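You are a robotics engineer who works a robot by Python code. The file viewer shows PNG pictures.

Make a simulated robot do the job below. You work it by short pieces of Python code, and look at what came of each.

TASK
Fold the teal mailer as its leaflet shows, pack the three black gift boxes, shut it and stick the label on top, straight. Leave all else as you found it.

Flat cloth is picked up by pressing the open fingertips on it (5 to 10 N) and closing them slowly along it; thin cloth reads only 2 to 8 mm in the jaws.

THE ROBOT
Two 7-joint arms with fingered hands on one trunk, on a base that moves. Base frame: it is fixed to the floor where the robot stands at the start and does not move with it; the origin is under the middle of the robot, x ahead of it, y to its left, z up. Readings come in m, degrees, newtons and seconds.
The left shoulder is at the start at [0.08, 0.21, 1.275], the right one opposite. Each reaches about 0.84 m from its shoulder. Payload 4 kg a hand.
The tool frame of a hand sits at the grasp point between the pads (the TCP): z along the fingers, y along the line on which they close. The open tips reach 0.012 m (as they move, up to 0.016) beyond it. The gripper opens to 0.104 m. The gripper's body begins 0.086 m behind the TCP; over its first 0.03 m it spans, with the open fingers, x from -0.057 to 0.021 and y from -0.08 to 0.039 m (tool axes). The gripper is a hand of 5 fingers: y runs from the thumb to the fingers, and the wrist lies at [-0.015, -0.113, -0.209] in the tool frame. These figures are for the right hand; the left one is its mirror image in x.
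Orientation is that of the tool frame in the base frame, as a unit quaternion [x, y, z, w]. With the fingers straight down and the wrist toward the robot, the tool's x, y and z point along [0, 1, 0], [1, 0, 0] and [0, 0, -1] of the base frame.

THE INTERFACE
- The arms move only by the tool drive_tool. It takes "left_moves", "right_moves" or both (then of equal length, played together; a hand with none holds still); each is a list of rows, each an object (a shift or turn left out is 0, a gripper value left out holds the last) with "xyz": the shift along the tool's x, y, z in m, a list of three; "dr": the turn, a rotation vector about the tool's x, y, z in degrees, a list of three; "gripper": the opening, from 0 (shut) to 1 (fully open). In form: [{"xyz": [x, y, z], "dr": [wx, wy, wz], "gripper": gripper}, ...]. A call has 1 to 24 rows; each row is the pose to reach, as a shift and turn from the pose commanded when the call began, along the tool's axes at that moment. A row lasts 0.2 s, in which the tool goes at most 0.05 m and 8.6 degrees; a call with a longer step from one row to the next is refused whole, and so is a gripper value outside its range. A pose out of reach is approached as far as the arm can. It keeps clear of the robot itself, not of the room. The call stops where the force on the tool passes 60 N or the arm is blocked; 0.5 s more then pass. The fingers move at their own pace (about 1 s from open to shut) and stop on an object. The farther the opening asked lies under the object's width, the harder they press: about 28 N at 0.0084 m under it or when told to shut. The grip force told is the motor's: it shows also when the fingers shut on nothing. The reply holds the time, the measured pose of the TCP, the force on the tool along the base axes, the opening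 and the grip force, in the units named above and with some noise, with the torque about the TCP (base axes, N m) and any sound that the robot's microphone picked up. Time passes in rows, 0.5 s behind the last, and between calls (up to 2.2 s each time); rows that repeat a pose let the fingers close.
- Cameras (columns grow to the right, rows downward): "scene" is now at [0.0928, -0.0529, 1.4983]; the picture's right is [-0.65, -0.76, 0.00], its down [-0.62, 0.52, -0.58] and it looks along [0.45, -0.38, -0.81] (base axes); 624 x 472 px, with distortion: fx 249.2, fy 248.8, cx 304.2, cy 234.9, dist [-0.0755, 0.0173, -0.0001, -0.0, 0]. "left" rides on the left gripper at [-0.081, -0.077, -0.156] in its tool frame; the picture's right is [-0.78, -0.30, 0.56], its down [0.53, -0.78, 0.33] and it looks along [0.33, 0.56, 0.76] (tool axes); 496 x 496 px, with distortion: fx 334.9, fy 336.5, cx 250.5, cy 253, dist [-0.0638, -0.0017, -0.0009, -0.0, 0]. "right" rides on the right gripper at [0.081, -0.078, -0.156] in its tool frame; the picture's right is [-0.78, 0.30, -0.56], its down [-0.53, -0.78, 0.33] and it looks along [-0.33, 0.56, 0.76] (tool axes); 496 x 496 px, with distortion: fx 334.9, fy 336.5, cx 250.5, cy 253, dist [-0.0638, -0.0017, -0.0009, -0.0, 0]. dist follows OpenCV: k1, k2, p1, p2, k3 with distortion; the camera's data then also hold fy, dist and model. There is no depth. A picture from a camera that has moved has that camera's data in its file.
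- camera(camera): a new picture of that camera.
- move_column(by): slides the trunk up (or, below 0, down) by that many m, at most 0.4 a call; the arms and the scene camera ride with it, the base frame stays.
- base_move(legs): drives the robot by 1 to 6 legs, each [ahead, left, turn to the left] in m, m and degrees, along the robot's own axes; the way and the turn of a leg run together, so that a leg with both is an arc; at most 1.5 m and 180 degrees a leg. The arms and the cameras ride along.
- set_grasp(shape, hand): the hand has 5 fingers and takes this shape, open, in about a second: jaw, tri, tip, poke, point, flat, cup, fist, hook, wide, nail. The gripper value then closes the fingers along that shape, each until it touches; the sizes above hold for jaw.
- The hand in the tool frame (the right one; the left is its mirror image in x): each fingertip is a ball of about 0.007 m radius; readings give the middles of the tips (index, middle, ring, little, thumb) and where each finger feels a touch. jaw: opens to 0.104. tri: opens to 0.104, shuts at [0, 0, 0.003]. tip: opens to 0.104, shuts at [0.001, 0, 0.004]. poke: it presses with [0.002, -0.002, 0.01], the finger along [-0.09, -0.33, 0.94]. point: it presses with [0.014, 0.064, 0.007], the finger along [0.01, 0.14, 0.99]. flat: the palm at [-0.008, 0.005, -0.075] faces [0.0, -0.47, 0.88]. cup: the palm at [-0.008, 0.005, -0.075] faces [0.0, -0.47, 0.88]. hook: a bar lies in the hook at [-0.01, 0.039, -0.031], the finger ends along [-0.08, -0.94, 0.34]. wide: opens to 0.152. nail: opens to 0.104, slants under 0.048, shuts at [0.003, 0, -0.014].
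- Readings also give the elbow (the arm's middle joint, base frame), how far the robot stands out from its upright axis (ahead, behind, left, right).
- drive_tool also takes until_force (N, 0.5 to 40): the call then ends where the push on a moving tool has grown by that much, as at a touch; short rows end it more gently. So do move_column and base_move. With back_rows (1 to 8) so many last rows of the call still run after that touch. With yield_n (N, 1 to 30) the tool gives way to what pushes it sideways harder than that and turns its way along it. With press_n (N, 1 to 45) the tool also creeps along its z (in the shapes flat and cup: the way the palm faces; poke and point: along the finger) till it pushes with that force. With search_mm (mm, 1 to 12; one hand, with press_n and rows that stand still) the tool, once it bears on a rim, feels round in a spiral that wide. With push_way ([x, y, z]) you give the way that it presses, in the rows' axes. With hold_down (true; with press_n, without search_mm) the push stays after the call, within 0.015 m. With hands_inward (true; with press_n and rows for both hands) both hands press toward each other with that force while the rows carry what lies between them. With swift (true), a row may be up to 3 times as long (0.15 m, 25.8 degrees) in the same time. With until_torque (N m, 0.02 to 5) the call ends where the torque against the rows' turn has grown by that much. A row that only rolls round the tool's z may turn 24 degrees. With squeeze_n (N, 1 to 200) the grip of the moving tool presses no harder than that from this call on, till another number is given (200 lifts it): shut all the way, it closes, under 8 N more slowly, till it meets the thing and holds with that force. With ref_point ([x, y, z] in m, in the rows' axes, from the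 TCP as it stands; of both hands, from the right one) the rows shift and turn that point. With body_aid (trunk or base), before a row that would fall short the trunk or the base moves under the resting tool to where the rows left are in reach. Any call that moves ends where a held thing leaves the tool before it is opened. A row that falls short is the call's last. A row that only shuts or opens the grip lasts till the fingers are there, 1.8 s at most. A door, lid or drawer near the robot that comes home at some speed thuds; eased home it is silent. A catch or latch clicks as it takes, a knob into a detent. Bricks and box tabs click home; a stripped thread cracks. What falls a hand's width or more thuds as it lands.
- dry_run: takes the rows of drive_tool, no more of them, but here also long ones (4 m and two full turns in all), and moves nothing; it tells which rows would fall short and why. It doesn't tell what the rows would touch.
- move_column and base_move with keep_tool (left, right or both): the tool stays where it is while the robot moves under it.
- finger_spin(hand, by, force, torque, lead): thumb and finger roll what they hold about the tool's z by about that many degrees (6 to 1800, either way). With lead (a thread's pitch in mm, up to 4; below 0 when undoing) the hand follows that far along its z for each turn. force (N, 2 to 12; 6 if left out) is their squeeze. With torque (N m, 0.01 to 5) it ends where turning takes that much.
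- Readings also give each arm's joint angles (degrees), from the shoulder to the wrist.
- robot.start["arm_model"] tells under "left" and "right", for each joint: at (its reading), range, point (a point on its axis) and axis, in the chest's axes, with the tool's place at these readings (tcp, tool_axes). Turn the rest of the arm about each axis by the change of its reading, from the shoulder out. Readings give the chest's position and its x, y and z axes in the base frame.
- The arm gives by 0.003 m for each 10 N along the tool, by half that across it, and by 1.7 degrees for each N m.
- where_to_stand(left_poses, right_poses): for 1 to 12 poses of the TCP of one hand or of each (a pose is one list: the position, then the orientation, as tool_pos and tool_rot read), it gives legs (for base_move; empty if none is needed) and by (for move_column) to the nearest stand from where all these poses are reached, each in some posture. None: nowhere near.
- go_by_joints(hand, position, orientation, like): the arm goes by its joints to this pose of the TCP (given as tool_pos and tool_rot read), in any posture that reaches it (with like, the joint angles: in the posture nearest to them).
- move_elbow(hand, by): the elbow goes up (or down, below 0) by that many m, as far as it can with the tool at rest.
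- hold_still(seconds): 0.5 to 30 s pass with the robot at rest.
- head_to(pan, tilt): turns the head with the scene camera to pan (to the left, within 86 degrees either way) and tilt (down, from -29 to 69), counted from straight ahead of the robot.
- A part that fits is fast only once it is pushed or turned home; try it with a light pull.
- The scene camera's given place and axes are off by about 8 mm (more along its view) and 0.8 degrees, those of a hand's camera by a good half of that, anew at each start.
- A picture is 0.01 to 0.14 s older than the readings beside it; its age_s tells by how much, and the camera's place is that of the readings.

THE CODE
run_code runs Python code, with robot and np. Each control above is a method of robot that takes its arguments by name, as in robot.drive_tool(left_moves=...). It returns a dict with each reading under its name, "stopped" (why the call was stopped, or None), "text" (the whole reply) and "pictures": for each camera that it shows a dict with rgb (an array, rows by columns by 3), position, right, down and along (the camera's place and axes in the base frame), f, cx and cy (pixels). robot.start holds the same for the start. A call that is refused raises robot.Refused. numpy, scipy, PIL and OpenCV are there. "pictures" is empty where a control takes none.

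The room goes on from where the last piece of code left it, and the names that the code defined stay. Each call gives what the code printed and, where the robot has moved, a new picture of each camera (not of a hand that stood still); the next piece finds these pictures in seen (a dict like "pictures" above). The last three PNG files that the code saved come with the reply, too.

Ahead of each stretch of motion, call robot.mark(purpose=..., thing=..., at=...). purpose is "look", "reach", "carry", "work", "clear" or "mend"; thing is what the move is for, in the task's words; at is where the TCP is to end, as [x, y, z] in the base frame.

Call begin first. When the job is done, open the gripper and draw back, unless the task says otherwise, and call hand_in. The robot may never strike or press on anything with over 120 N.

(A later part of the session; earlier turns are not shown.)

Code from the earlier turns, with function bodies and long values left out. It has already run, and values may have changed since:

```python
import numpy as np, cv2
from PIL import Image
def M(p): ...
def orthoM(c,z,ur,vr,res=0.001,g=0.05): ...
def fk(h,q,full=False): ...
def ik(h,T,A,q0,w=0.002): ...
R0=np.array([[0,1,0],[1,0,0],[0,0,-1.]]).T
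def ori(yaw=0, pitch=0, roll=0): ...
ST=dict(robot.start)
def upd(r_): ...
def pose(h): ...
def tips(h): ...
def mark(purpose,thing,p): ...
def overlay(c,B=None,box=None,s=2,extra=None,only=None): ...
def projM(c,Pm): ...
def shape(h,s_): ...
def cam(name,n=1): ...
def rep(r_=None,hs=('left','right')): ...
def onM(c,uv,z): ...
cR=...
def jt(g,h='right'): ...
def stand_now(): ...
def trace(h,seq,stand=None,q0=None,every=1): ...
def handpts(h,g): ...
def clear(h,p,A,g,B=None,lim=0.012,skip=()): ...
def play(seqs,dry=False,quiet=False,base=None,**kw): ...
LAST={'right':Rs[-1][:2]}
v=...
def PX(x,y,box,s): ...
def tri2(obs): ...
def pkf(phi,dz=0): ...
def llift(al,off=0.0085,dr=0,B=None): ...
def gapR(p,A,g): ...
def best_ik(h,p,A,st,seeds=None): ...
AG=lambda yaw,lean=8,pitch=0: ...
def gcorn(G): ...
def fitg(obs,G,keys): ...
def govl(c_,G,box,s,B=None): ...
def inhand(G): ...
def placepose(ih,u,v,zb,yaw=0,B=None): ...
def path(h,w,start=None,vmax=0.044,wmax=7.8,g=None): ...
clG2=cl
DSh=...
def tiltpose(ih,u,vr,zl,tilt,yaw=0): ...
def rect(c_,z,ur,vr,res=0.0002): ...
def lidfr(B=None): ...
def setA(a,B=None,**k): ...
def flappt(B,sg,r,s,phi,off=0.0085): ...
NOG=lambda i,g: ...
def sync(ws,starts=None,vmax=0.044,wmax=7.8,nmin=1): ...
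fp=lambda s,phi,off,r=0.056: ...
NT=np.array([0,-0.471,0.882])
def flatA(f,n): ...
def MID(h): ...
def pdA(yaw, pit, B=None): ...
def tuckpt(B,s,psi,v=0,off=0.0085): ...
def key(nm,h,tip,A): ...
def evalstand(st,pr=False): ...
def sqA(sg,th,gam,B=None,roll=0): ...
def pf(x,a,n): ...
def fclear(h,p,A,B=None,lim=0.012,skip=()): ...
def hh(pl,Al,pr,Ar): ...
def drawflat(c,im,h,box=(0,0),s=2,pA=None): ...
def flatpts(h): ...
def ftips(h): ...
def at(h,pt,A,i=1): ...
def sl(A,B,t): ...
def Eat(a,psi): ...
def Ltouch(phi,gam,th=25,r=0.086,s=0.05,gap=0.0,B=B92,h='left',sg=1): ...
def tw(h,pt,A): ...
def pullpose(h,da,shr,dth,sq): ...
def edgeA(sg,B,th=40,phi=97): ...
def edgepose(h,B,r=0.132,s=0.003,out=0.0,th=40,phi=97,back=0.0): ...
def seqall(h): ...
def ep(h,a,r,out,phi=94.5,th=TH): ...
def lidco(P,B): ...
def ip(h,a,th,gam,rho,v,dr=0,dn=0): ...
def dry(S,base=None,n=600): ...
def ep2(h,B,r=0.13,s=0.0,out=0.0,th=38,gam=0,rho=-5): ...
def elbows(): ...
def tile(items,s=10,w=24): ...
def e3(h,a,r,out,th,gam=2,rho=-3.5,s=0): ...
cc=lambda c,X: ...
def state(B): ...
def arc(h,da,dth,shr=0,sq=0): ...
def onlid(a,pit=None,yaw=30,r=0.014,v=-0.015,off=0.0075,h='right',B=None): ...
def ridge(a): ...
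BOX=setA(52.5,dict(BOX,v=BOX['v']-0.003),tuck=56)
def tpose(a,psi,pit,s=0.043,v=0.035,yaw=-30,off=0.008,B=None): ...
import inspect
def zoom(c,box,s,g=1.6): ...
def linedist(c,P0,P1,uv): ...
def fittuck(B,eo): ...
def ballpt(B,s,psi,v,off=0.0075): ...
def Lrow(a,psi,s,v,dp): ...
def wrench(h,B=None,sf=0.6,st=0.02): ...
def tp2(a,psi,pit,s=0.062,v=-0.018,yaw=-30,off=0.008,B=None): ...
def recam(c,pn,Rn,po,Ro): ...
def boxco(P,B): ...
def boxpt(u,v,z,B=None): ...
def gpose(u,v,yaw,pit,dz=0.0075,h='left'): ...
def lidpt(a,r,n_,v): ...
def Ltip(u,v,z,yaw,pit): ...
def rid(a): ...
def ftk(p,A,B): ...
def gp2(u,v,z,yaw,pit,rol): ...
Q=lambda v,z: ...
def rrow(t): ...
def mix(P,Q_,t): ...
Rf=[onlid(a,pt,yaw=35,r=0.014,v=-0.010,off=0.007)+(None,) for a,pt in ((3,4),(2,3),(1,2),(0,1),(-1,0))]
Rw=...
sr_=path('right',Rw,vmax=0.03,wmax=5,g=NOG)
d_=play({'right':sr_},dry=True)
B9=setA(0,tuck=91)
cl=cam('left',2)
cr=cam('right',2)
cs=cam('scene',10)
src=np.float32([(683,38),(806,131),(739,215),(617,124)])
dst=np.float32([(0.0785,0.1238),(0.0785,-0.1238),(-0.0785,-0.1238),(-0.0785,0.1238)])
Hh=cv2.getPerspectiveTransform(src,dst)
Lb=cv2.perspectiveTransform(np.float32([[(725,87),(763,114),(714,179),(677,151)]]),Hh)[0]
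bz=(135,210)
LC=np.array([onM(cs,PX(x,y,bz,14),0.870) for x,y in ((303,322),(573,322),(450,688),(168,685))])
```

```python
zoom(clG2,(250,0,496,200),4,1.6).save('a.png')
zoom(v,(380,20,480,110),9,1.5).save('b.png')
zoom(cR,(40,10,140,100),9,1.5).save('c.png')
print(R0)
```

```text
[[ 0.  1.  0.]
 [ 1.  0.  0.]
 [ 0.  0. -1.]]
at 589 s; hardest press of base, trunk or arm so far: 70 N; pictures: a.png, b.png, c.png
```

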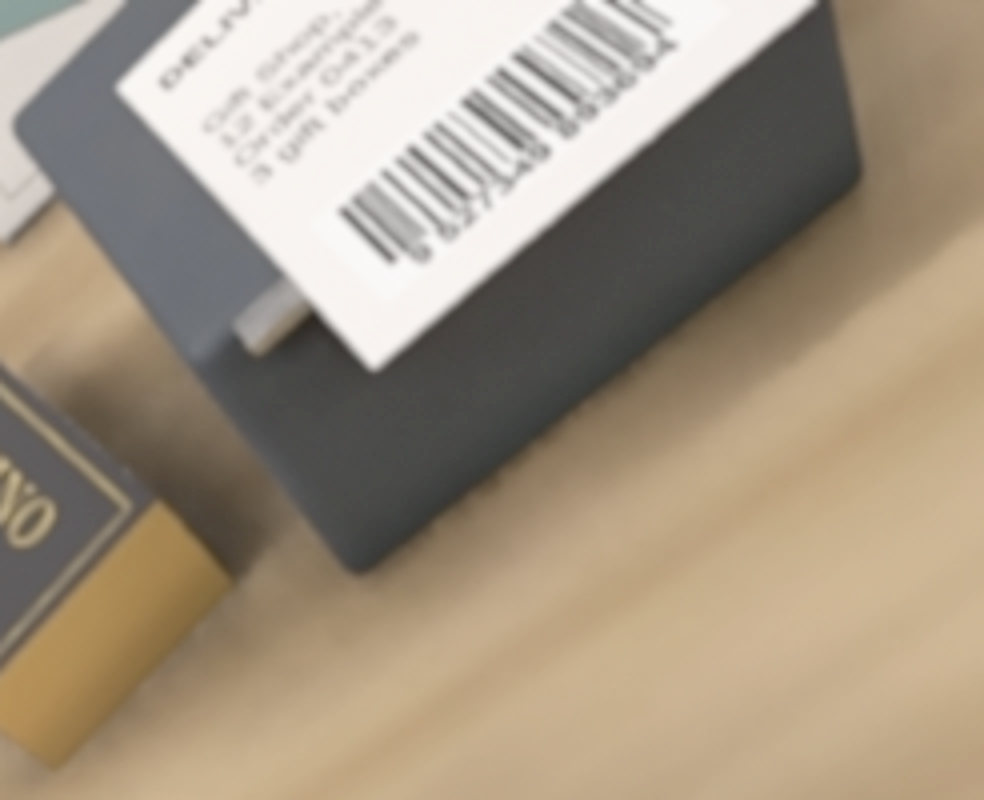

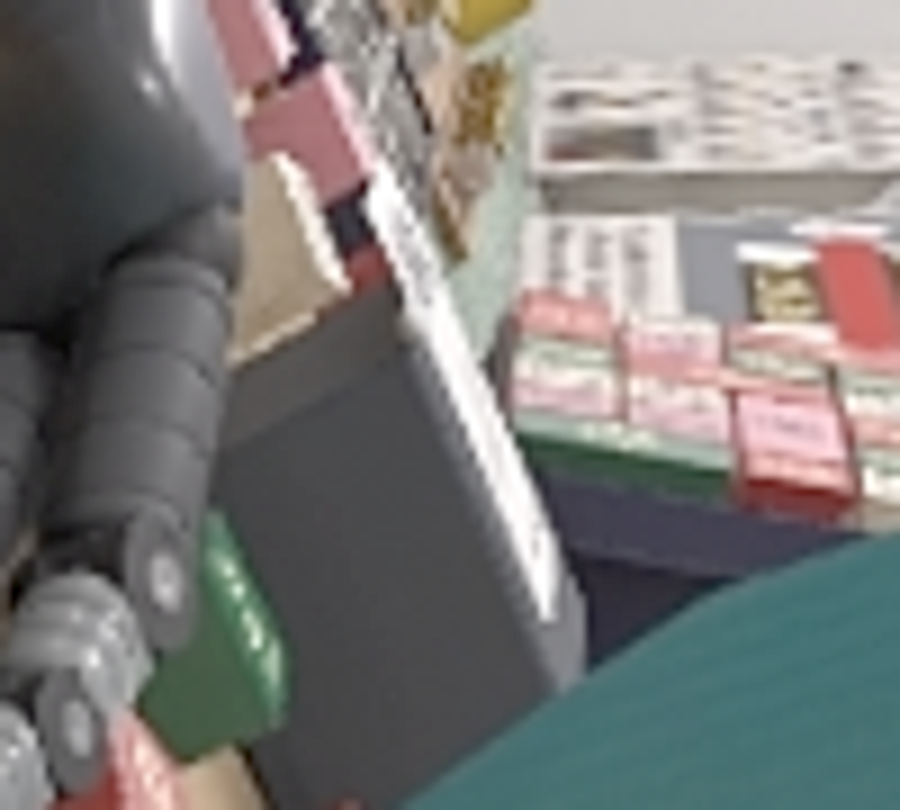

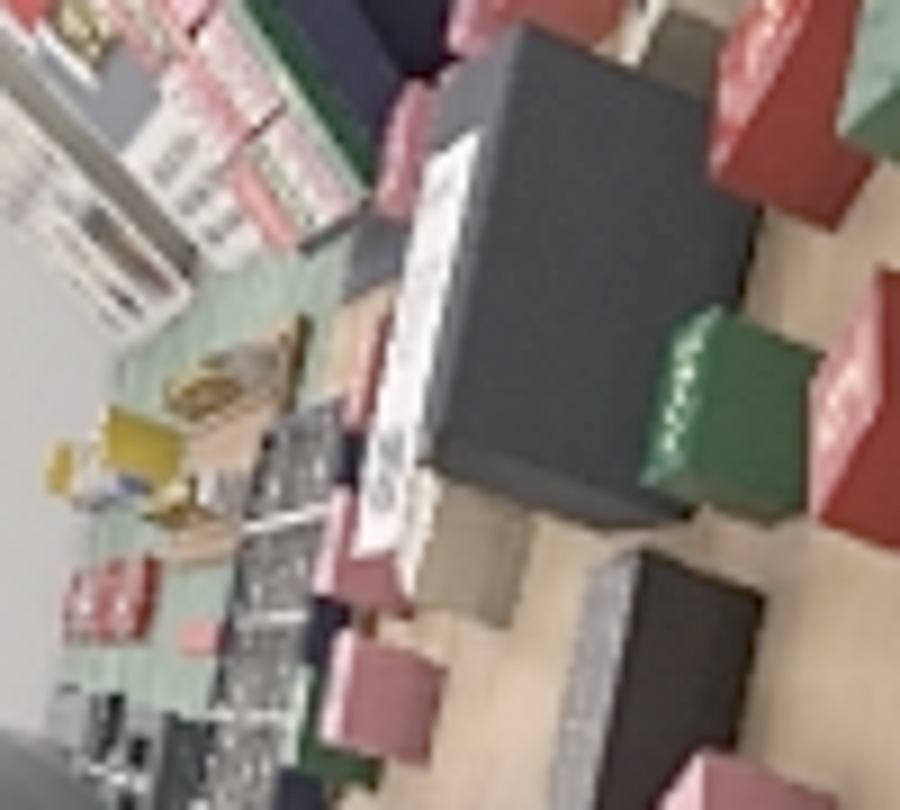

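```python
try:
    print(tri2(clG2,PX(374,372,(250,0),4),cs,PX(168,685,bz,14)), tri2(clG2,PX(116,88,(250,0),4),cs,PX(303,322,bz,14)))
except Exception as e: print('err',e)
print([np.round(onM(clG2,PX(x,y,(250,0),4),z),4) for x,y,z in ((374,372,0.87),(116,88,0.87),(815,3,0.87),(360,574,0.8),(862,178,0.8),(250,352,0.865),(232,326,0.869))])
def tabclear(h,p,A,g):
    P,R_,N=handpts(h,g); X=p+P@A.T
    du=np.maximum(0,-0.219-X[:,0]); dz=np.maximum(0,X[:,2]-0.8); d=np.hypot(du,dz)-R_; i=d.argmin()
    e=np.linalg.norm(np.maximum(0,np.abs(X-[0.034,0.648,0.8345])-[0.053,0.059,0.0345]),axis=1)-R_; j=e.argmin()
    return (str(N[i]),round(d[i]*1000)),(str(N[j]),round(e[j]*1000))
for pt in (75,72,69,66,63,60):
    A=ori(0,pt,0); p=np.array([-0.042,0.649,0.870])
    print(pt,tabclear('left',p,A,0.0),tabclear('left',p,A,0.3),np.round(p+A@[0.015,-0.113,-0.209],3))
st=np.array(stand_now()); print(st)
print(np.round(fk('left',ST['left_joint angles'],True)[2],3))
```

```text
err tri2() takes 1 positional argument but 4 were given
[array([-0.0445,  0.6882,  0.87  ]), array([0.0748, 0.6882, 0.87  ]), array([-0.0442,  0.61  ,  0.87  ]), array([-0.0136,  0.7083,  0.8   ]), array([-0.0137,  0.591 ,  0.8   ]), array([-0.0141,  0.7006,  0.865 ]), array([-0.0104,  0.7004,  0.869 ])]
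75 (('wrist', -8), ('idx_t', 12)) (('wrist', -8), ('mid_t', 19)) [-0.273  0.664  0.815]
72 (('wrist', 2), ('idx_t', 11)) (('wrist', 2), ('mid_t', 18)) [-0.276  0.664  0.827]
69 (('wrist', 12), ('idx_t', 11)) (('wrist', 12), ('mid_t', 16)) [-0.278  0.664  0.839]
66 (('wrist', 22), ('idx_t', 10)) (('wrist', 22), ('mid_t', 15)) [-0.279  0.664  0.852]
63 (('wrist', 32), ('idx_t', 10)) (('wrist', 32), ('mid_t', 14)) [-0.28   0.664  0.864]
60 (('wrist', 42), ('idx_t', 10)) (('th_t', 41), ('mid_t', 13)) [-0.279  0.664  0.877]
[-0.5867  0.1043  1.4223]
[[ 0.078  0.212  0.07 ]
 [ 0.078  0.212  0.   ]
 [ 0.059  0.27  -0.066]
 [ 0.002  0.416 -0.207]
 [ 0.062  0.346 -0.239]
 [ 0.186  0.22  -0.342]
 [ 0.223  0.186 -0.39 ]]
at 589 s; hardest press of base, trunk or arm so far: 70 N; pictures: none, as the robot has not moved
```

```python
pL,AL=pose('left'); pR,AR=pose('right')
Apk=ori(0,67,0); Ppk=np.array([-0.038,0.649,0.870])
Apl=ori(BOX['yaw'],68,0); Ppl=boxpt(-0.041,-0.016,0.882+0.038)
def armclear(h,q):
    J=fk(h,q,True)[2]; X=np.array([J[3]+(J[5]-J[3])*t for t in np.linspace(0,1,11)]); return round(float(np.hypot(X[:,0],X[:,1]).min()),3)
def tr2(h,seq,st,q0,every=3):
    q=np.array(q0,float)
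    for i,(p,A,g) in enumerate(seq):
        q,e,er=ik(h,np.array(p)-st,A,q)
        if i%every==0 or i==len(seq)-1:
            J=fk(h,q,True)[2]; print('  ',i,np.round(q).astype(int),round(e,3),round(er,1),'elb',np.round(J[3],2),'wr',np.round(J[5],2),'axis dist',armclear(h,q))
    return q
for dz,du,dv in ((-0.2,0,0),(-0.16,0,0.1)):
    s2_=st+[du,dv,dz]; print(dz,du,dv)
    q=ST['left_joint angles']
    for t in np.linspace(0,1,6): q,e,er=ik('left',pL-(st+(s2_-st)*t),AL,q)
    qr=ST['right_joint angles']
    for t in np.linspace(0,1,6): qr,e,er=ik('right',pR-(st+(s2_-st)*t),AR,qr)
    print(' R',np.round(qr),e,np.round(fk('right',qr,True)[2][3],2))
    s_=path('left',[(np.array([-0.22,0.42,0.93]),ori(-15,40,0)),(np.array([-0.11,0.62,0.90]),ori(0,64,0)),(Ppk,Apk)],g=NOG)
    q=tr2('left',s_,s2_,q)
    s_=path('left',[(Ppk+[-0.06,0,0.06],Apk),(Ppl+[-0.02,0.05,0.04],Apl),(Ppl,Apl)],start=(Ppk,Apk),g=NOG)
    q=tr2('left',s_,s2_,q,4)
```

```text
-0.2 0 0
 R [ -7.  -7.  -6. 130.   8. -79.   4.] 5.495376517889629e-08 [ 0.02 -0.22 -0.29]
   0 [-73 -62  40 138  24 -36  23] 0.0 0.0 elb [-0.01  0.47 -0.13] wr [ 0.18  0.24 -0.14] axis dist 0.299
   3 [-45 -65  45 130  84 -18 -45] 0.0 0.0 elb [-0.13  0.4  -0.11] wr [ 0.16  0.33 -0.16] axis dist 0.355
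   6 [-28 -44  57 113 113 -36 -83] 0.0 0.0 elb [-0.12  0.3  -0.21] wr [ 0.16  0.4  -0.21] axis dist 0.322
   9 [ -45  -29   83   87  126  -48 -100] 0.0 0.0 elb [-0.04  0.3  -0.26] wr [ 0.19  0.49 -0.28] axis dist 0.302
   12 [ -83  -30  113   56  151  -53 -125] 0.0 0.0 elb [ 0.04  0.35 -0.26] wr [ 0.26  0.54 -0.34] axis dist 0.352
   14 [-105  -37  124   34  163  -60 -135] 0.0 0.0 elb [ 0.11  0.38 -0.25] wr [ 0.31  0.56 -0.38] axis dist 0.395
   0 [ -98  -35  121   42  160  -57 -132] 0.0 0.0 elb [ 0.08  0.38 -0.25] wr [ 0.3   0.56 -0.36] axis dist 0.384
   4 [ -72  -30  108   67  147  -53 -117] 0.0 0.0 elb [ 0.02  0.34 -0.26] wr [ 0.23  0.55 -0.31] axis dist 0.342
   8 [ -30  -23   65   92  140  -47 -116] 0.0 0.0 elb [-0.04  0.26 -0.27] wr [ 0.2   0.43 -0.3 ] axis dist 0.261
   12 [  -1  -33   12  109  153  -34 -146] 0.0 0.0 elb [-0.1   0.21 -0.24] wr [ 0.19  0.26 -0.29] axis dist 0.225
   16 [  24  -38  -30  108  153  -31 -171] 0.0 0.0 elb [-0.11  0.14 -0.22] wr [ 0.18  0.12 -0.29] axis dist 0.131
   19 [  48  -42  -46   92  139  -41 -171] 0.0 0.0 elb [-0.07  0.06 -0.21] wr [ 0.2   0.05 -0.33] axis dist 0.062
-0.16 0 0.1
 R [ -2. -13.  17. 124.  31. -76. -21.] 5.5196335687798334e-08 [-0.01 -0.21 -0.29]
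   0 [-66 -33  19 129  -2 -50  25] 0.0 0.0 elb [ 0.    0.37 -0.24] wr [ 0.18  0.14 -0.18] axis dist 0.227
   3 [-49 -52  21 130  -9 -17  30] 0.0 0.0 elb [-0.09  0.39 -0.17] wr [ 0.16  0.23 -0.2 ] axis dist 0.276
   6 [-37 -52  31 116  -8  10  31] 0.0 0.0 elb [-0.12  0.35 -0.17] wr [ 0.16  0.3  -0.25] axis dist 0.326
   9 [-43 -42  49  94  -5  30  33] 0.0 0.0 elb [-0.09  0.34 -0.21] wr [ 0.19  0.39 -0.32] axis dist 0.352
   12 [-68 -29  76  66   0  46  29] 0.0 0.0 elb [ 0.    0.34 -0.26] wr [ 0.26  0.44 -0.38] axis dist 0.344
   14 [-95 -31  94  46  10  54  25] 0.0 0.0 elb [ 0.07  0.37 -0.26] wr [ 0.31  0.46 -0.41] axis dist 0.374
   0 [-86 -31  89  54   7  51  26] 0.0 0.0 elb [ 0.05  0.37 -0.26] wr [ 0.3   0.46 -0.4 ] axis dist 0.368
   4 [-58 -36  67  77   4  44  30] 0.0 0.0 elb [-0.03  0.36 -0.24] wr [ 0.23  0.45 -0.35] axis dist 0.357
   8 [-35 -35  38  94   5  38  17] 0.0 0.0 elb [-0.08  0.31 -0.24] wr [ 0.2   0.33 -0.34] axis dist 0.312
   12 [-12 -31  -5 101  13  36 -15] 0.0 0.0 elb [-0.09  0.25 -0.25] wr [ 0.19  0.16 -0.33] axis dist 0.212
   16 [ 13 -23 -50  90  27  41 -45] 0.0 0.0 elb [-0.05  0.2  -0.27] wr [ 0.18  0.02 -0.33] axis dist 0.126
   19 [ 47 -19 -85  70  26  49 -45] 0.0 0.0 elb [-0.    0.15 -0.28] wr [ 0.2  -0.05 -0.37] axis dist 0.108
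at 589 s; hardest press of base, trunk or arm so far: 70 N; pictures: none, as the robot has not moved
```

```python
Pre=np.array([-0.105,0.645,0.895])
mark('reach','label',Pre)
r_=upd(robot.move_column(by=-0.16,keep_tool='both')); rep(r_); print(elbows(),stand_now())
if not r_['stopped']:
    r_=upd(robot.base_move(legs=[[0,0.16,0]])); rep(r_); print(elbows(),stand_now())
    shape('left','jaw')
pL,AL=pose('left')
Lw=[(np.array([-0.235,0.50,0.92]),ori(-15,40,0),0.55),(np.array([-0.15,0.62,0.905]),ori(-2,62,0),0.32),(Pre,Apk,0.28)]
sl_=path('left',Lw); print(len(sl_)); 
print([tabclear('left',p,A,g)[0] for p,A,g in sl_])
q=tr2('left',sl_+[(Ppk,Apk,None)],np.array(stand_now()),ST['left_joint angles'])
d_=play({'left':sl_+[(Ppk,Apk,0.28)]},dry=True)
```

```text
t 591.6 stopped: None
  > hardest press of base, trunk or arm so far: 70 N
  > stops so far: 2, the hardest at 63 N
  left p [-0.3044  0.2042  0.8962] z [ 0.04 -0.21 -0.98] y [ 0.82 -0.54  0.16] F [-0.2  0.6 -1. ] op 0.0 gf 0.0 q [-76 -56  34 131  18 -35  26]
  right p [-0.2098  0.025   0.9169] z [ 0.06  0.2  -0.98] y [0.96 0.24 0.11] F [ 0.1 -0.5  1.3] op 0.0 gf 0.0 q [ -6 -13  -8 125   8 -69   2]
[[0.004, 0.457, -0.152], [-0.005, -0.221, -0.286]] (np.float64(-0.5859003697492479), np.float64(0.10375969325165259), np.float64(1.2623999999999997))
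t 593.6 stopped: None
  > hardest press of base, trunk or arm so far: 70 N
  > stops so far: 2, the hardest at 63 N
  left p [-0.3066  0.3637  0.8961] z [ 0.04 -0.21 -0.98] y [ 0.82 -0.54  0.16] F [ 0.2 -0.5 -0.2] op 0.0 gf 0.1 q [-76 -56  34 131  18 -35  26]
  right p [-0.2106  0.1841  0.9166] z [ 0.06  0.21 -0.98] y [0.96 0.24 0.11] F [ 0.2 -0.3  0.1] op 0.0 gf 0.1 q [ -6 -13  -8 125   8 -69   2]
[[0.005, 0.459, -0.155], [-0.007, -0.222, -0.288]] (np.float64(-0.586330634734403), np.float64(0.2627128148694508), np.float64(1.2637999999999998))
left jaw None [[-0.0065, 0.0591, 0.0031], [0.0104, 0.0601, 0.005], [0.0278, 0.066, -0.0014], [0.0453, 0.061, -0.0216], [-0.0083, -0.053, 0.0039]]
12
[('ring_t', 104), ('mid_t', 114), ('mid_t', 121), ('th_t', 120), ('th_t', 108), ('th_t', 98), ('th_t', 89), ('th_t', 83), ('th_t', 79), ('th_t', 75), ('th_t', 69), ('th_t', 66)]
   0 [-71 -57  31 131  14 -31  26] 0.0 0.0 elb [-0.02  0.46 -0.15] wr [ 0.18  0.23 -0.19] axis dist 0.288
   3 [-48 -62  26 126   5  -5  22] 0.0 0.0 elb [-0.11  0.41 -0.13] wr [ 0.14  0.28 -0.22] axis dist 0.311
   6 [-38 -55  31 111   5  19  20] 0.0 0.0 elb [-0.13  0.36 -0.16] wr [ 0.15  0.32 -0.28] axis dist 0.34
   9 [-43 -37  47  85   7  39  20] 0.0 0.0 elb [-0.07  0.33 -0.23] wr [ 0.2   0.38 -0.36] axis dist 0.34
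   12 [-89 -27  84  55  15  49  15] 0.0 0.0 elb [ 0.06  0.35 -0.27] wr [ 0.31  0.4  -0.42] axis dist 0.354
DRY 13 every row is in reach
at 595 s; hardest press of base, trunk or arm so far: 70 N; pictures: scene, right, left
```

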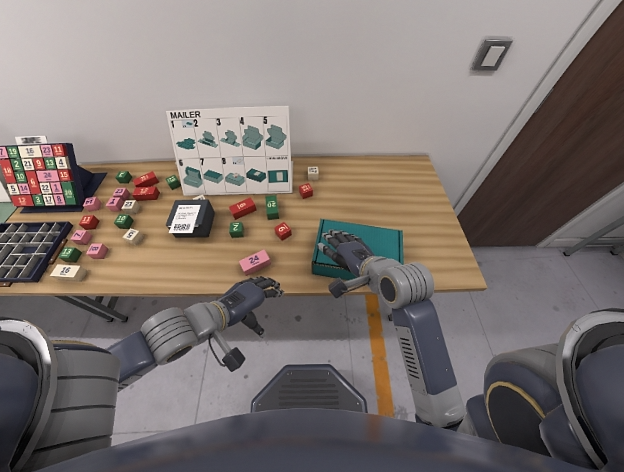

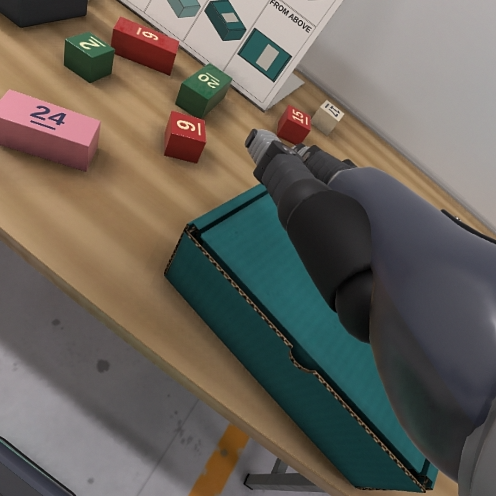

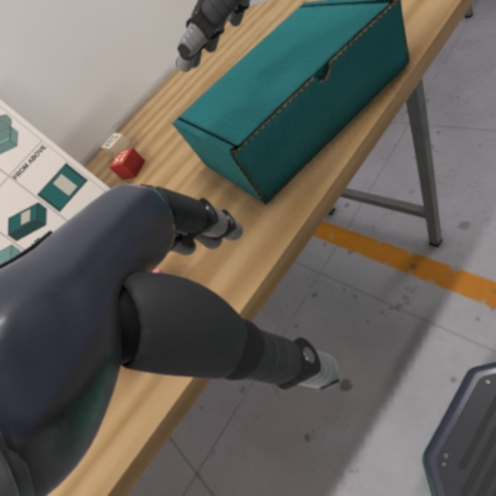

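```python
mark('reach','label',Pre)
r_=play({'left':sl_}); print(elbows(),ST['left_fingertips'])
cs=cam('scene',6); cl=cam('left',4)
LCe=np.array([[0.07,0.688,0.87],[0.07,0.61,0.87],[-0.048,0.61,0.87],[-0.048,0.688,0.87]])
Image.fromarray(overlay(cl,None,None,2,extra=np.vstack([LCe,tips('left')]))).save('a.png')
bz=(150,185,230,260)
Image.fromarray(overlay(cs,None,bz,12,extra=np.vstack([LCe,tips('left')]))).save('b.png')
```

```text
t 597.5 stopped: None
  > hardest press of base, trunk or arm so far: 70 N
  > stops so far: 2, the hardest at 63 N
  left p [-0.1047  0.6465  0.895 ] z [ 0.92  0.   -0.39] y [0.39 0.   0.92] F [-0.3  1.3 -0.1] op 0.028 gf 0.1 q [-57 -28  63  71   3  46  22]
[[-0.016, 0.323, -0.265], [-0.007, -0.222, -0.288]] [[-0.0064, 0.0218, 0.0041], [0.0112, 0.0212, 0.0036], [0.0282, 0.0227, -0.0003], [0.0435, 0.0246, -0.0114], [0.0004, -0.022, 0.0025]]
at 598 s; hardest press of base, trunk or arm so far: 70 N; pictures: scene, left, a.png, b.png
```

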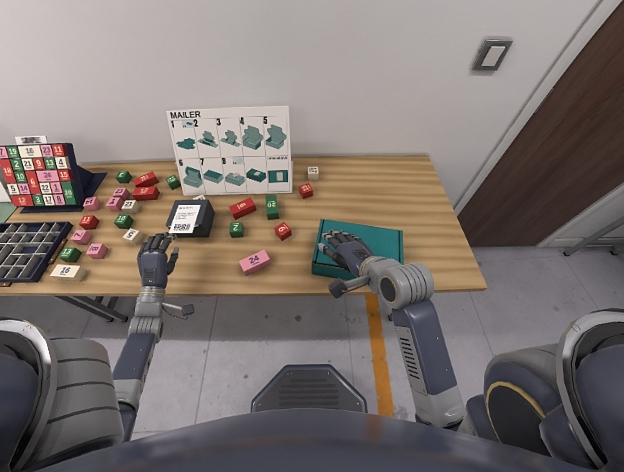

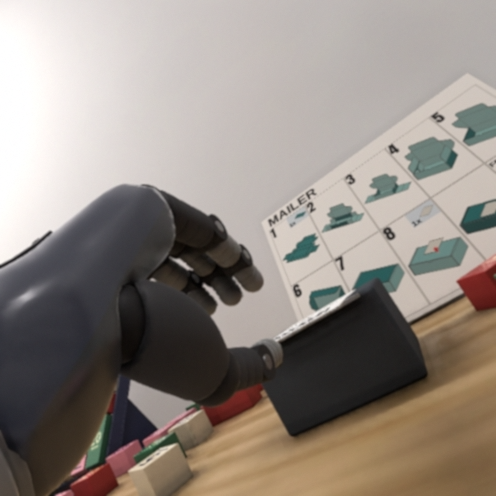

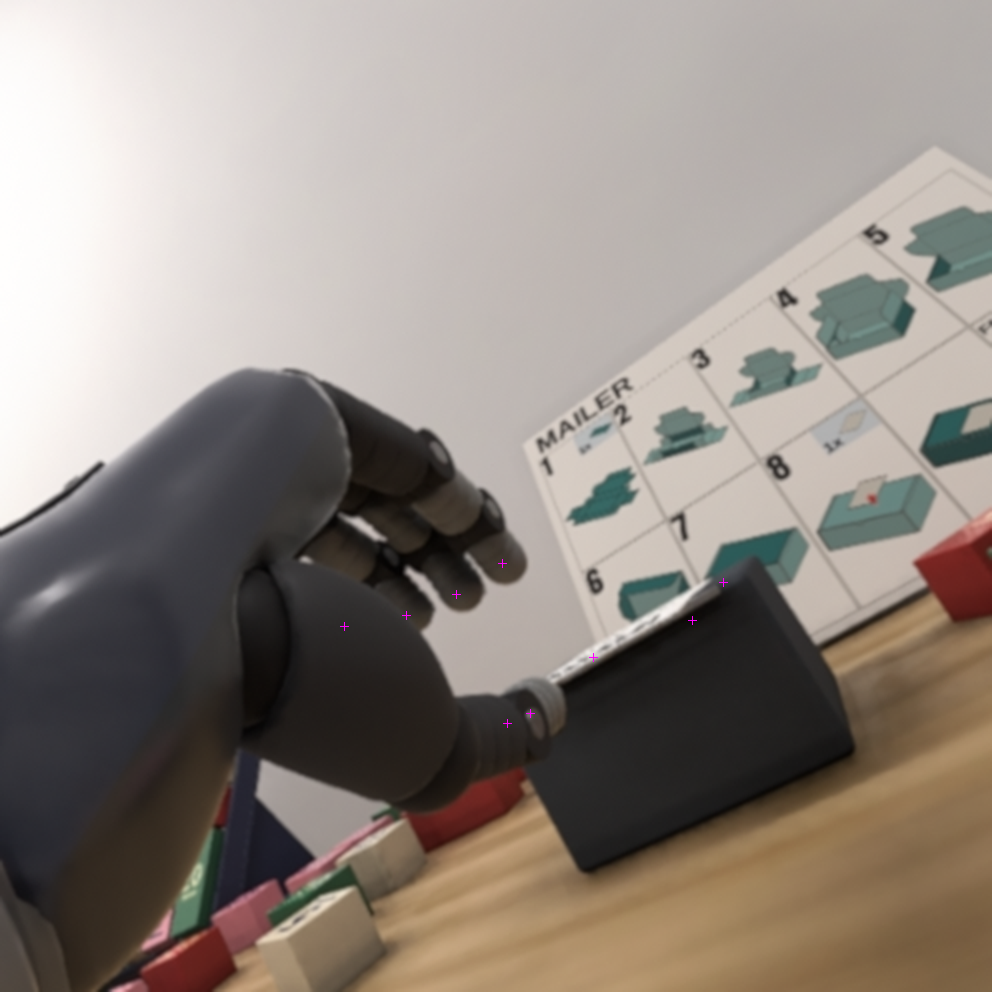

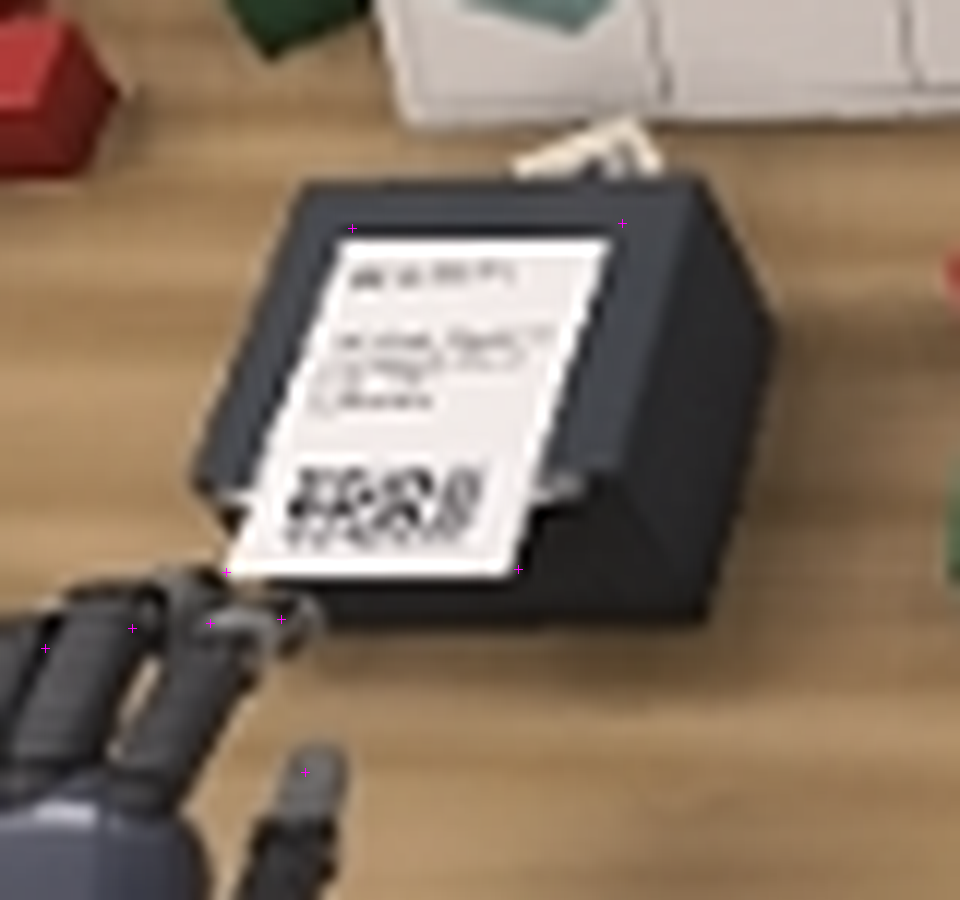

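```python
cl=cam('left',8)
zoom(cl,(255,265,400,365),7,1.8).save('a.png')
zoom(cl,(375,190,496,285),8,1.0).save('b.png')
print(M(cl['position']))
```

```text
[-0.273   0.5667  0.8856]
at 598 s; hardest press of base, trunk or arm so far: 70 N; pictures: a.png, b.png
```

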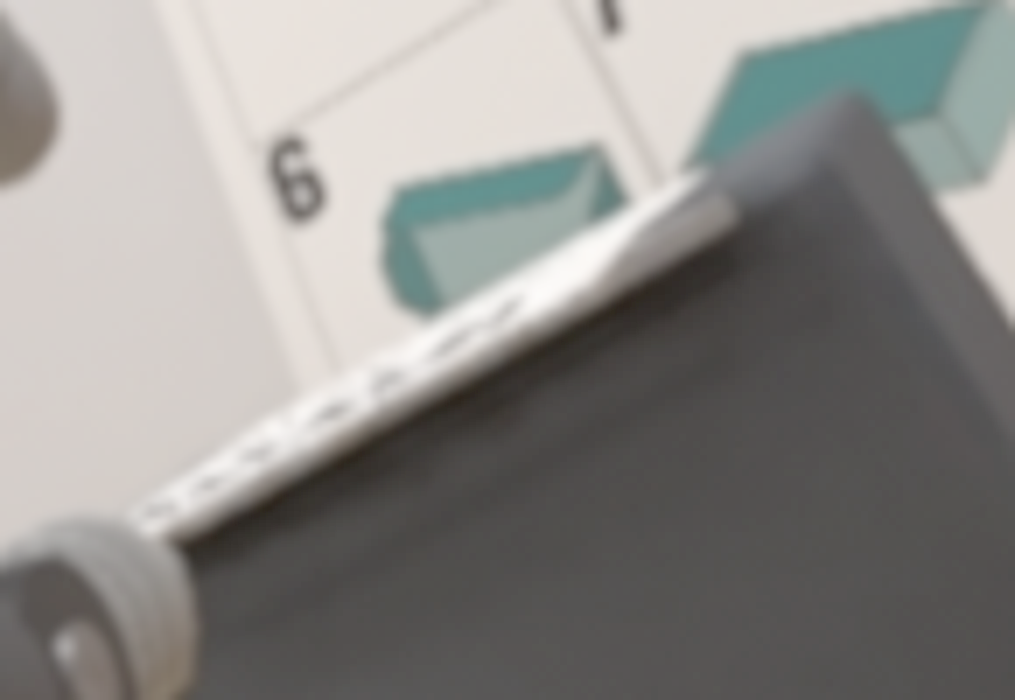

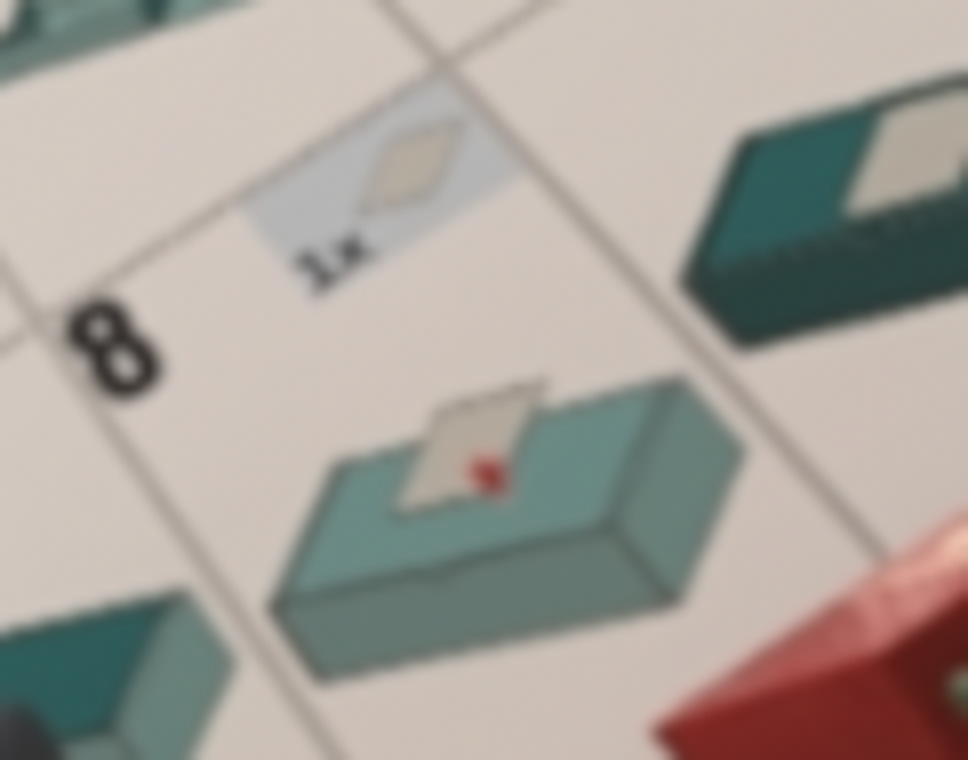

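```python
b7=(255,265)
print('FR',tri2([(cl,PX(592,290,b7,7)),(cs,PX(510,577,bz,12))]))
print('BR',tri2([(cl,PX(705,168,b7,7)),(cs,PX(612,240,bz,12))]))
print('foot R',tri2([(cl,PX(850,752,(0,0),2)),(cs,PX(705,622,bz,12))]))
print('foot L',tri2([(cl,PX(588,871,(0,0),2)),(cs,PX(268,626,bz,12))]))
print('bar R',tri2([(cl,PX(738,208,b7,7)),(cs,PX(580,492,bz,12))]))
for z in (0.87,0.873): print(z,np.round([onM(cs,PX(x,y,bz,12),z) for x,y in ((341,240),(612,240),(510,577),(225,577))],4).tolist())
print('thumb',tips('left')[4],tri2([(cl,PX(535,713,(0,0),2)),(cs,PX(312,775,bz,12))]))
print('index',tips('left')[0],tri2([(cl,PX(504,560,(0,0),2)),(cs,PX(293,620,bz,12))]))
```

```text
FR (array([-0.0532,  0.6104,  0.874 ]), [0.0011, 0.0011])
BR (array([0.06  , 0.6107, 0.8745]), [0.0017, 0.0017])
foot R (array([-0.0181,  0.5916,  0.8018]), [0.0017, 0.0017])
foot L (array([-0.0189,  0.7099,  0.8035]), [0.0054, 0.0054])
bar R (array([-0.0253,  0.5991,  0.8724]), [0.0009, 0.0009])
0.87 [[0.0657, 0.69, 0.87], [0.0636, 0.6114, 0.87], [-0.0505, 0.6115, 0.87], [-0.0494, 0.6879, 0.87]]
0.873 [[0.063, 0.6879, 0.873], [0.061, 0.6097, 0.873], [-0.0526, 0.6098, 0.873], [-0.0515, 0.6859, 0.873]]
thumb [-0.1109  0.6469  0.8738] (array([-0.1114,  0.6452,  0.8732]), [0.0001, 0.0001])
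index [-0.0924  0.6402  0.9135] (array([-0.093 ,  0.638 ,  0.9135]), [0.0009, 0.0009])
at 598 s; hardest press of base, trunk or arm so far: 70 N; pictures: none, as the robot has not moved
```

```python
Ppk=np.array([-0.039,0.6485,0.8745])
sl_=path('left',[(np.array([-0.082,0.648,0.877]),Apk,0.28),(Ppk,Apk,0.2)],vmax=0.02)
print(len(sl_),[np.round(p+A@jt(g,'left')[4],3).tolist() for p,A,g in sl_])
mark('reach','label',Ppk)
r_=play({'left':sl_},quiet=True); rep(r_,('left',))
if not r_['stopped'] and np.linalg.norm(ST['left_force'])<2.5 and np.linalg.norm(pose('left')[0]-Ppk)<0.003:
    r_=play({'left':[(Ppk,Apk,0.0)]},base={'left':LAST['left']},squeeze_n=12)
print(ST['left_fingertips'])
cs=cam('scene',4); cl=cam('left',4)
zoom(cl,(200,240,420,400),4.5,1.8).save('a.png')
zoom(cs,bz,12,1.3).save('b.png')
```

```text
6 [[-0.105, 0.647, 0.866], [-0.094, 0.648, 0.857], [-0.081, 0.648, 0.855], [-0.067, 0.648, 0.855], [-0.051, 0.648, 0.856], [-0.044, 0.648, 0.856]]
t 599.7 stopped: None
  > hardest press of base, trunk or arm so far: 70 N
  > stops so far: 2, the hardest at 63 N
  left p [-0.0389  0.647   0.8761] z [ 0.92  0.   -0.39] y [0.39 0.   0.92] F [-0.7 -0.4 -0.4] op 0.0219 gf 0.0 q [-86 -24  88  58   6  47  20]
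t 601.0 stopped: None
  > left_touch: [[-0.006, 0.0013, 0.008], [0.0114, 0.0009, 0.0071], [0.028, -0.0011, 0.003], -, [0.0003, -0.0049, -0.0059]]
  > hardest press of base, trunk or arm so far: 70 N
  > stops so far: 2, the hardest at 63 N
  left p [-0.04    0.6481  0.8766] z [ 0.92  0.   -0.39] y [ 0.39 -0.    0.92] F [1.6 0.9 3.7] op 0.0 gf 11.9 q [-86 -24  88  58   6  47  20]
[[-0.0064, 0.0051, 0.0049], [0.0111, 0.0066, 0.0044], [0.0278, 0.0035, 0.0008], [0.043, 0.0022, -0.012], [0.0005, -0.0086, 0.0031]]
at 601 s; hardest press of base, trunk or arm so far: 70 N; pictures: scene, left, a.png, b.png
```

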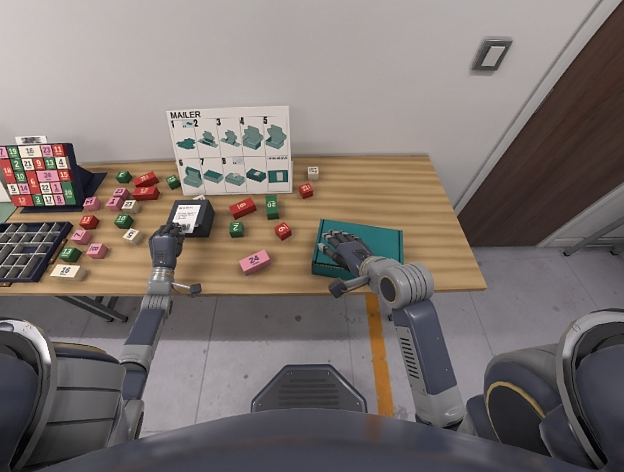

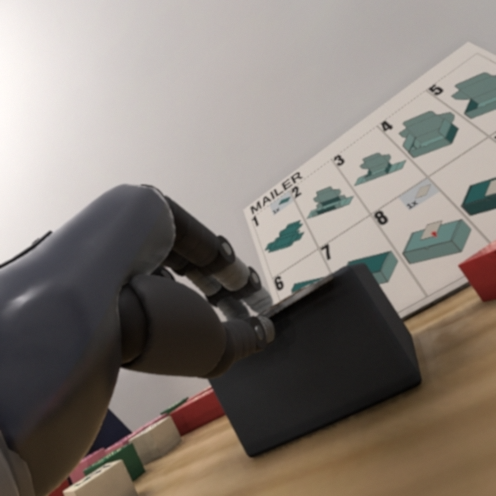

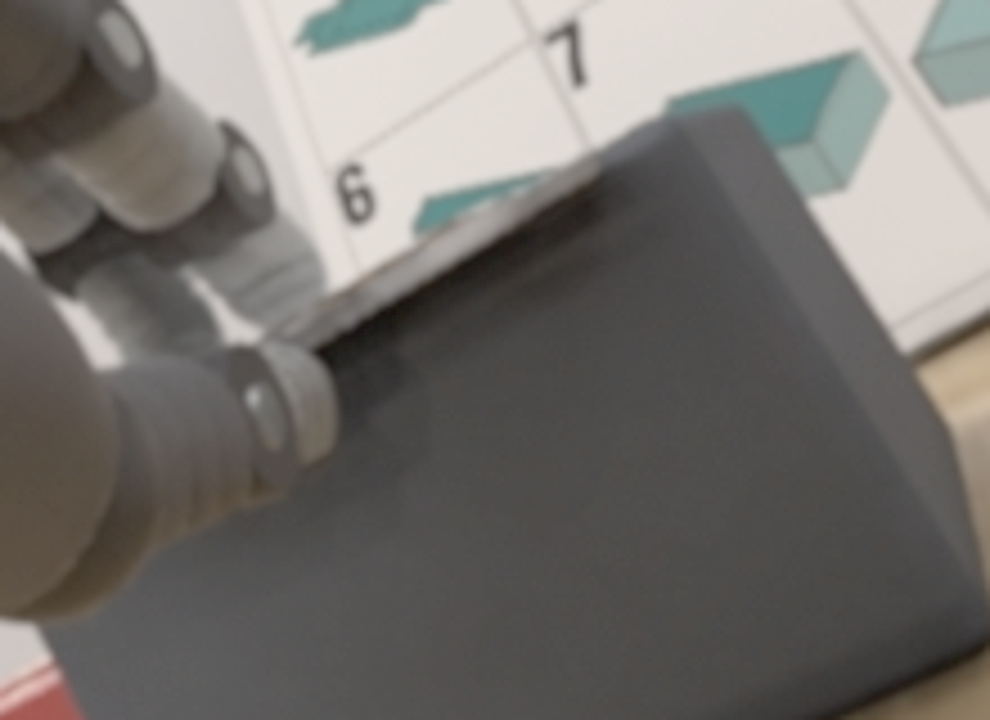

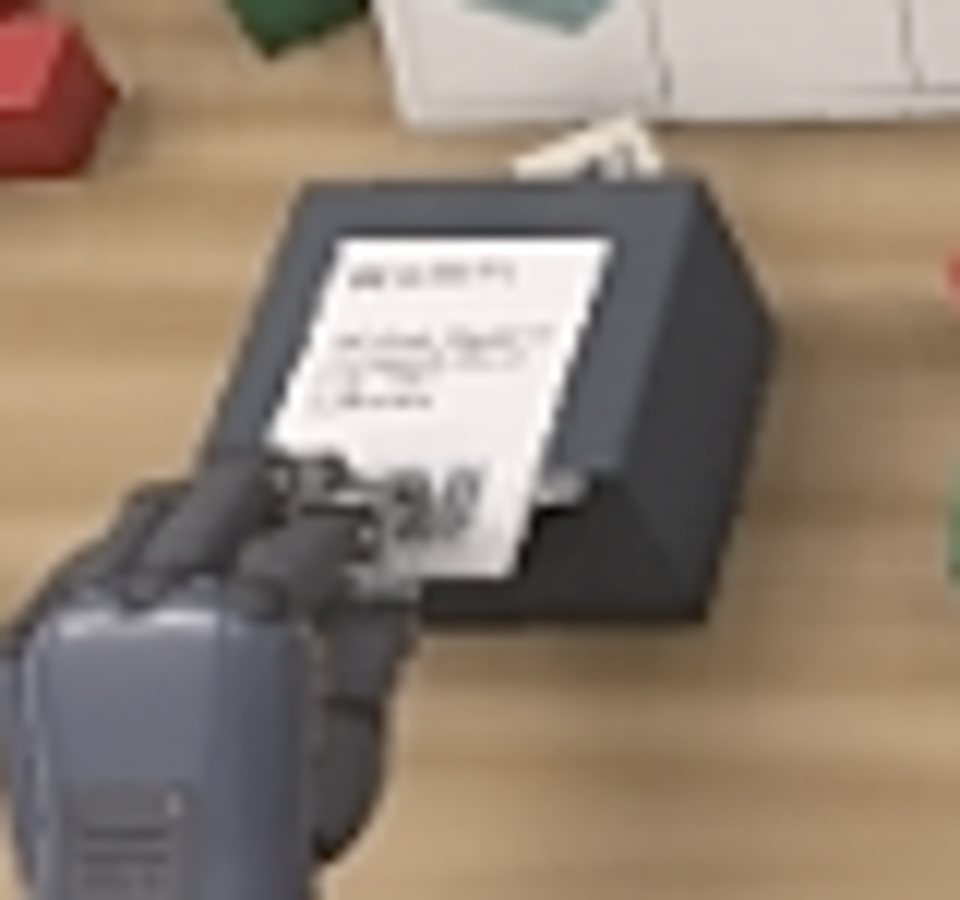

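```python
sl_=path('left',[(Ppk+[-0.001,0,0.015],Apk),(Ppk+[0.0,0,0.04],Apk)],start=(Ppk,Apk),vmax=0.008,g=NOG)
mark('carry','label',Ppk+[0,0,0.04])
r_=play({'left':sl_},base={'left':LAST['left']},until_force=9)
print(ST['left_fingertips'],ST['left_ft_torque'])
cs=cam('scene',4); cl=cam('left',4)
zoom(cl,(200,220,440,420),4,1.8).save('a.png')
zoom(cs,bz,12,1.3).save('b.png')
```

```text
t 603.1 stopped: None
  > left_touch: [[-0.0048, -0.0002, 0.0038], [0.0106, -0.0008, 0.0025], -, -, [0.0003, -0.0016, 0.0035]]
  > hardest press of base, trunk or arm so far: 70 N
  > stops so far: 2, the hardest at 63 N
  left p [-0.0386  0.6472  0.9157] z [ 0.92  0.   -0.39] y [0.39 0.   0.92] F [0.7 0.  0. ] op 0.0 gf 11.4 q [-79 -26  83  68   5  40  22]
[[-0.0049, 0.0047, 0.0043], [0.0115, 0.0049, 0.0039], [0.0265, 0.0004, 0.0011], [0.0437, 0.0023, -0.0129], [-0.0003, -0.0062, 0.0012]] [0.05, 0.0, -0.02]
at 603 s; hardest press of base, trunk or arm so far: 70 N; pictures: scene, left, a.png, b.png
```

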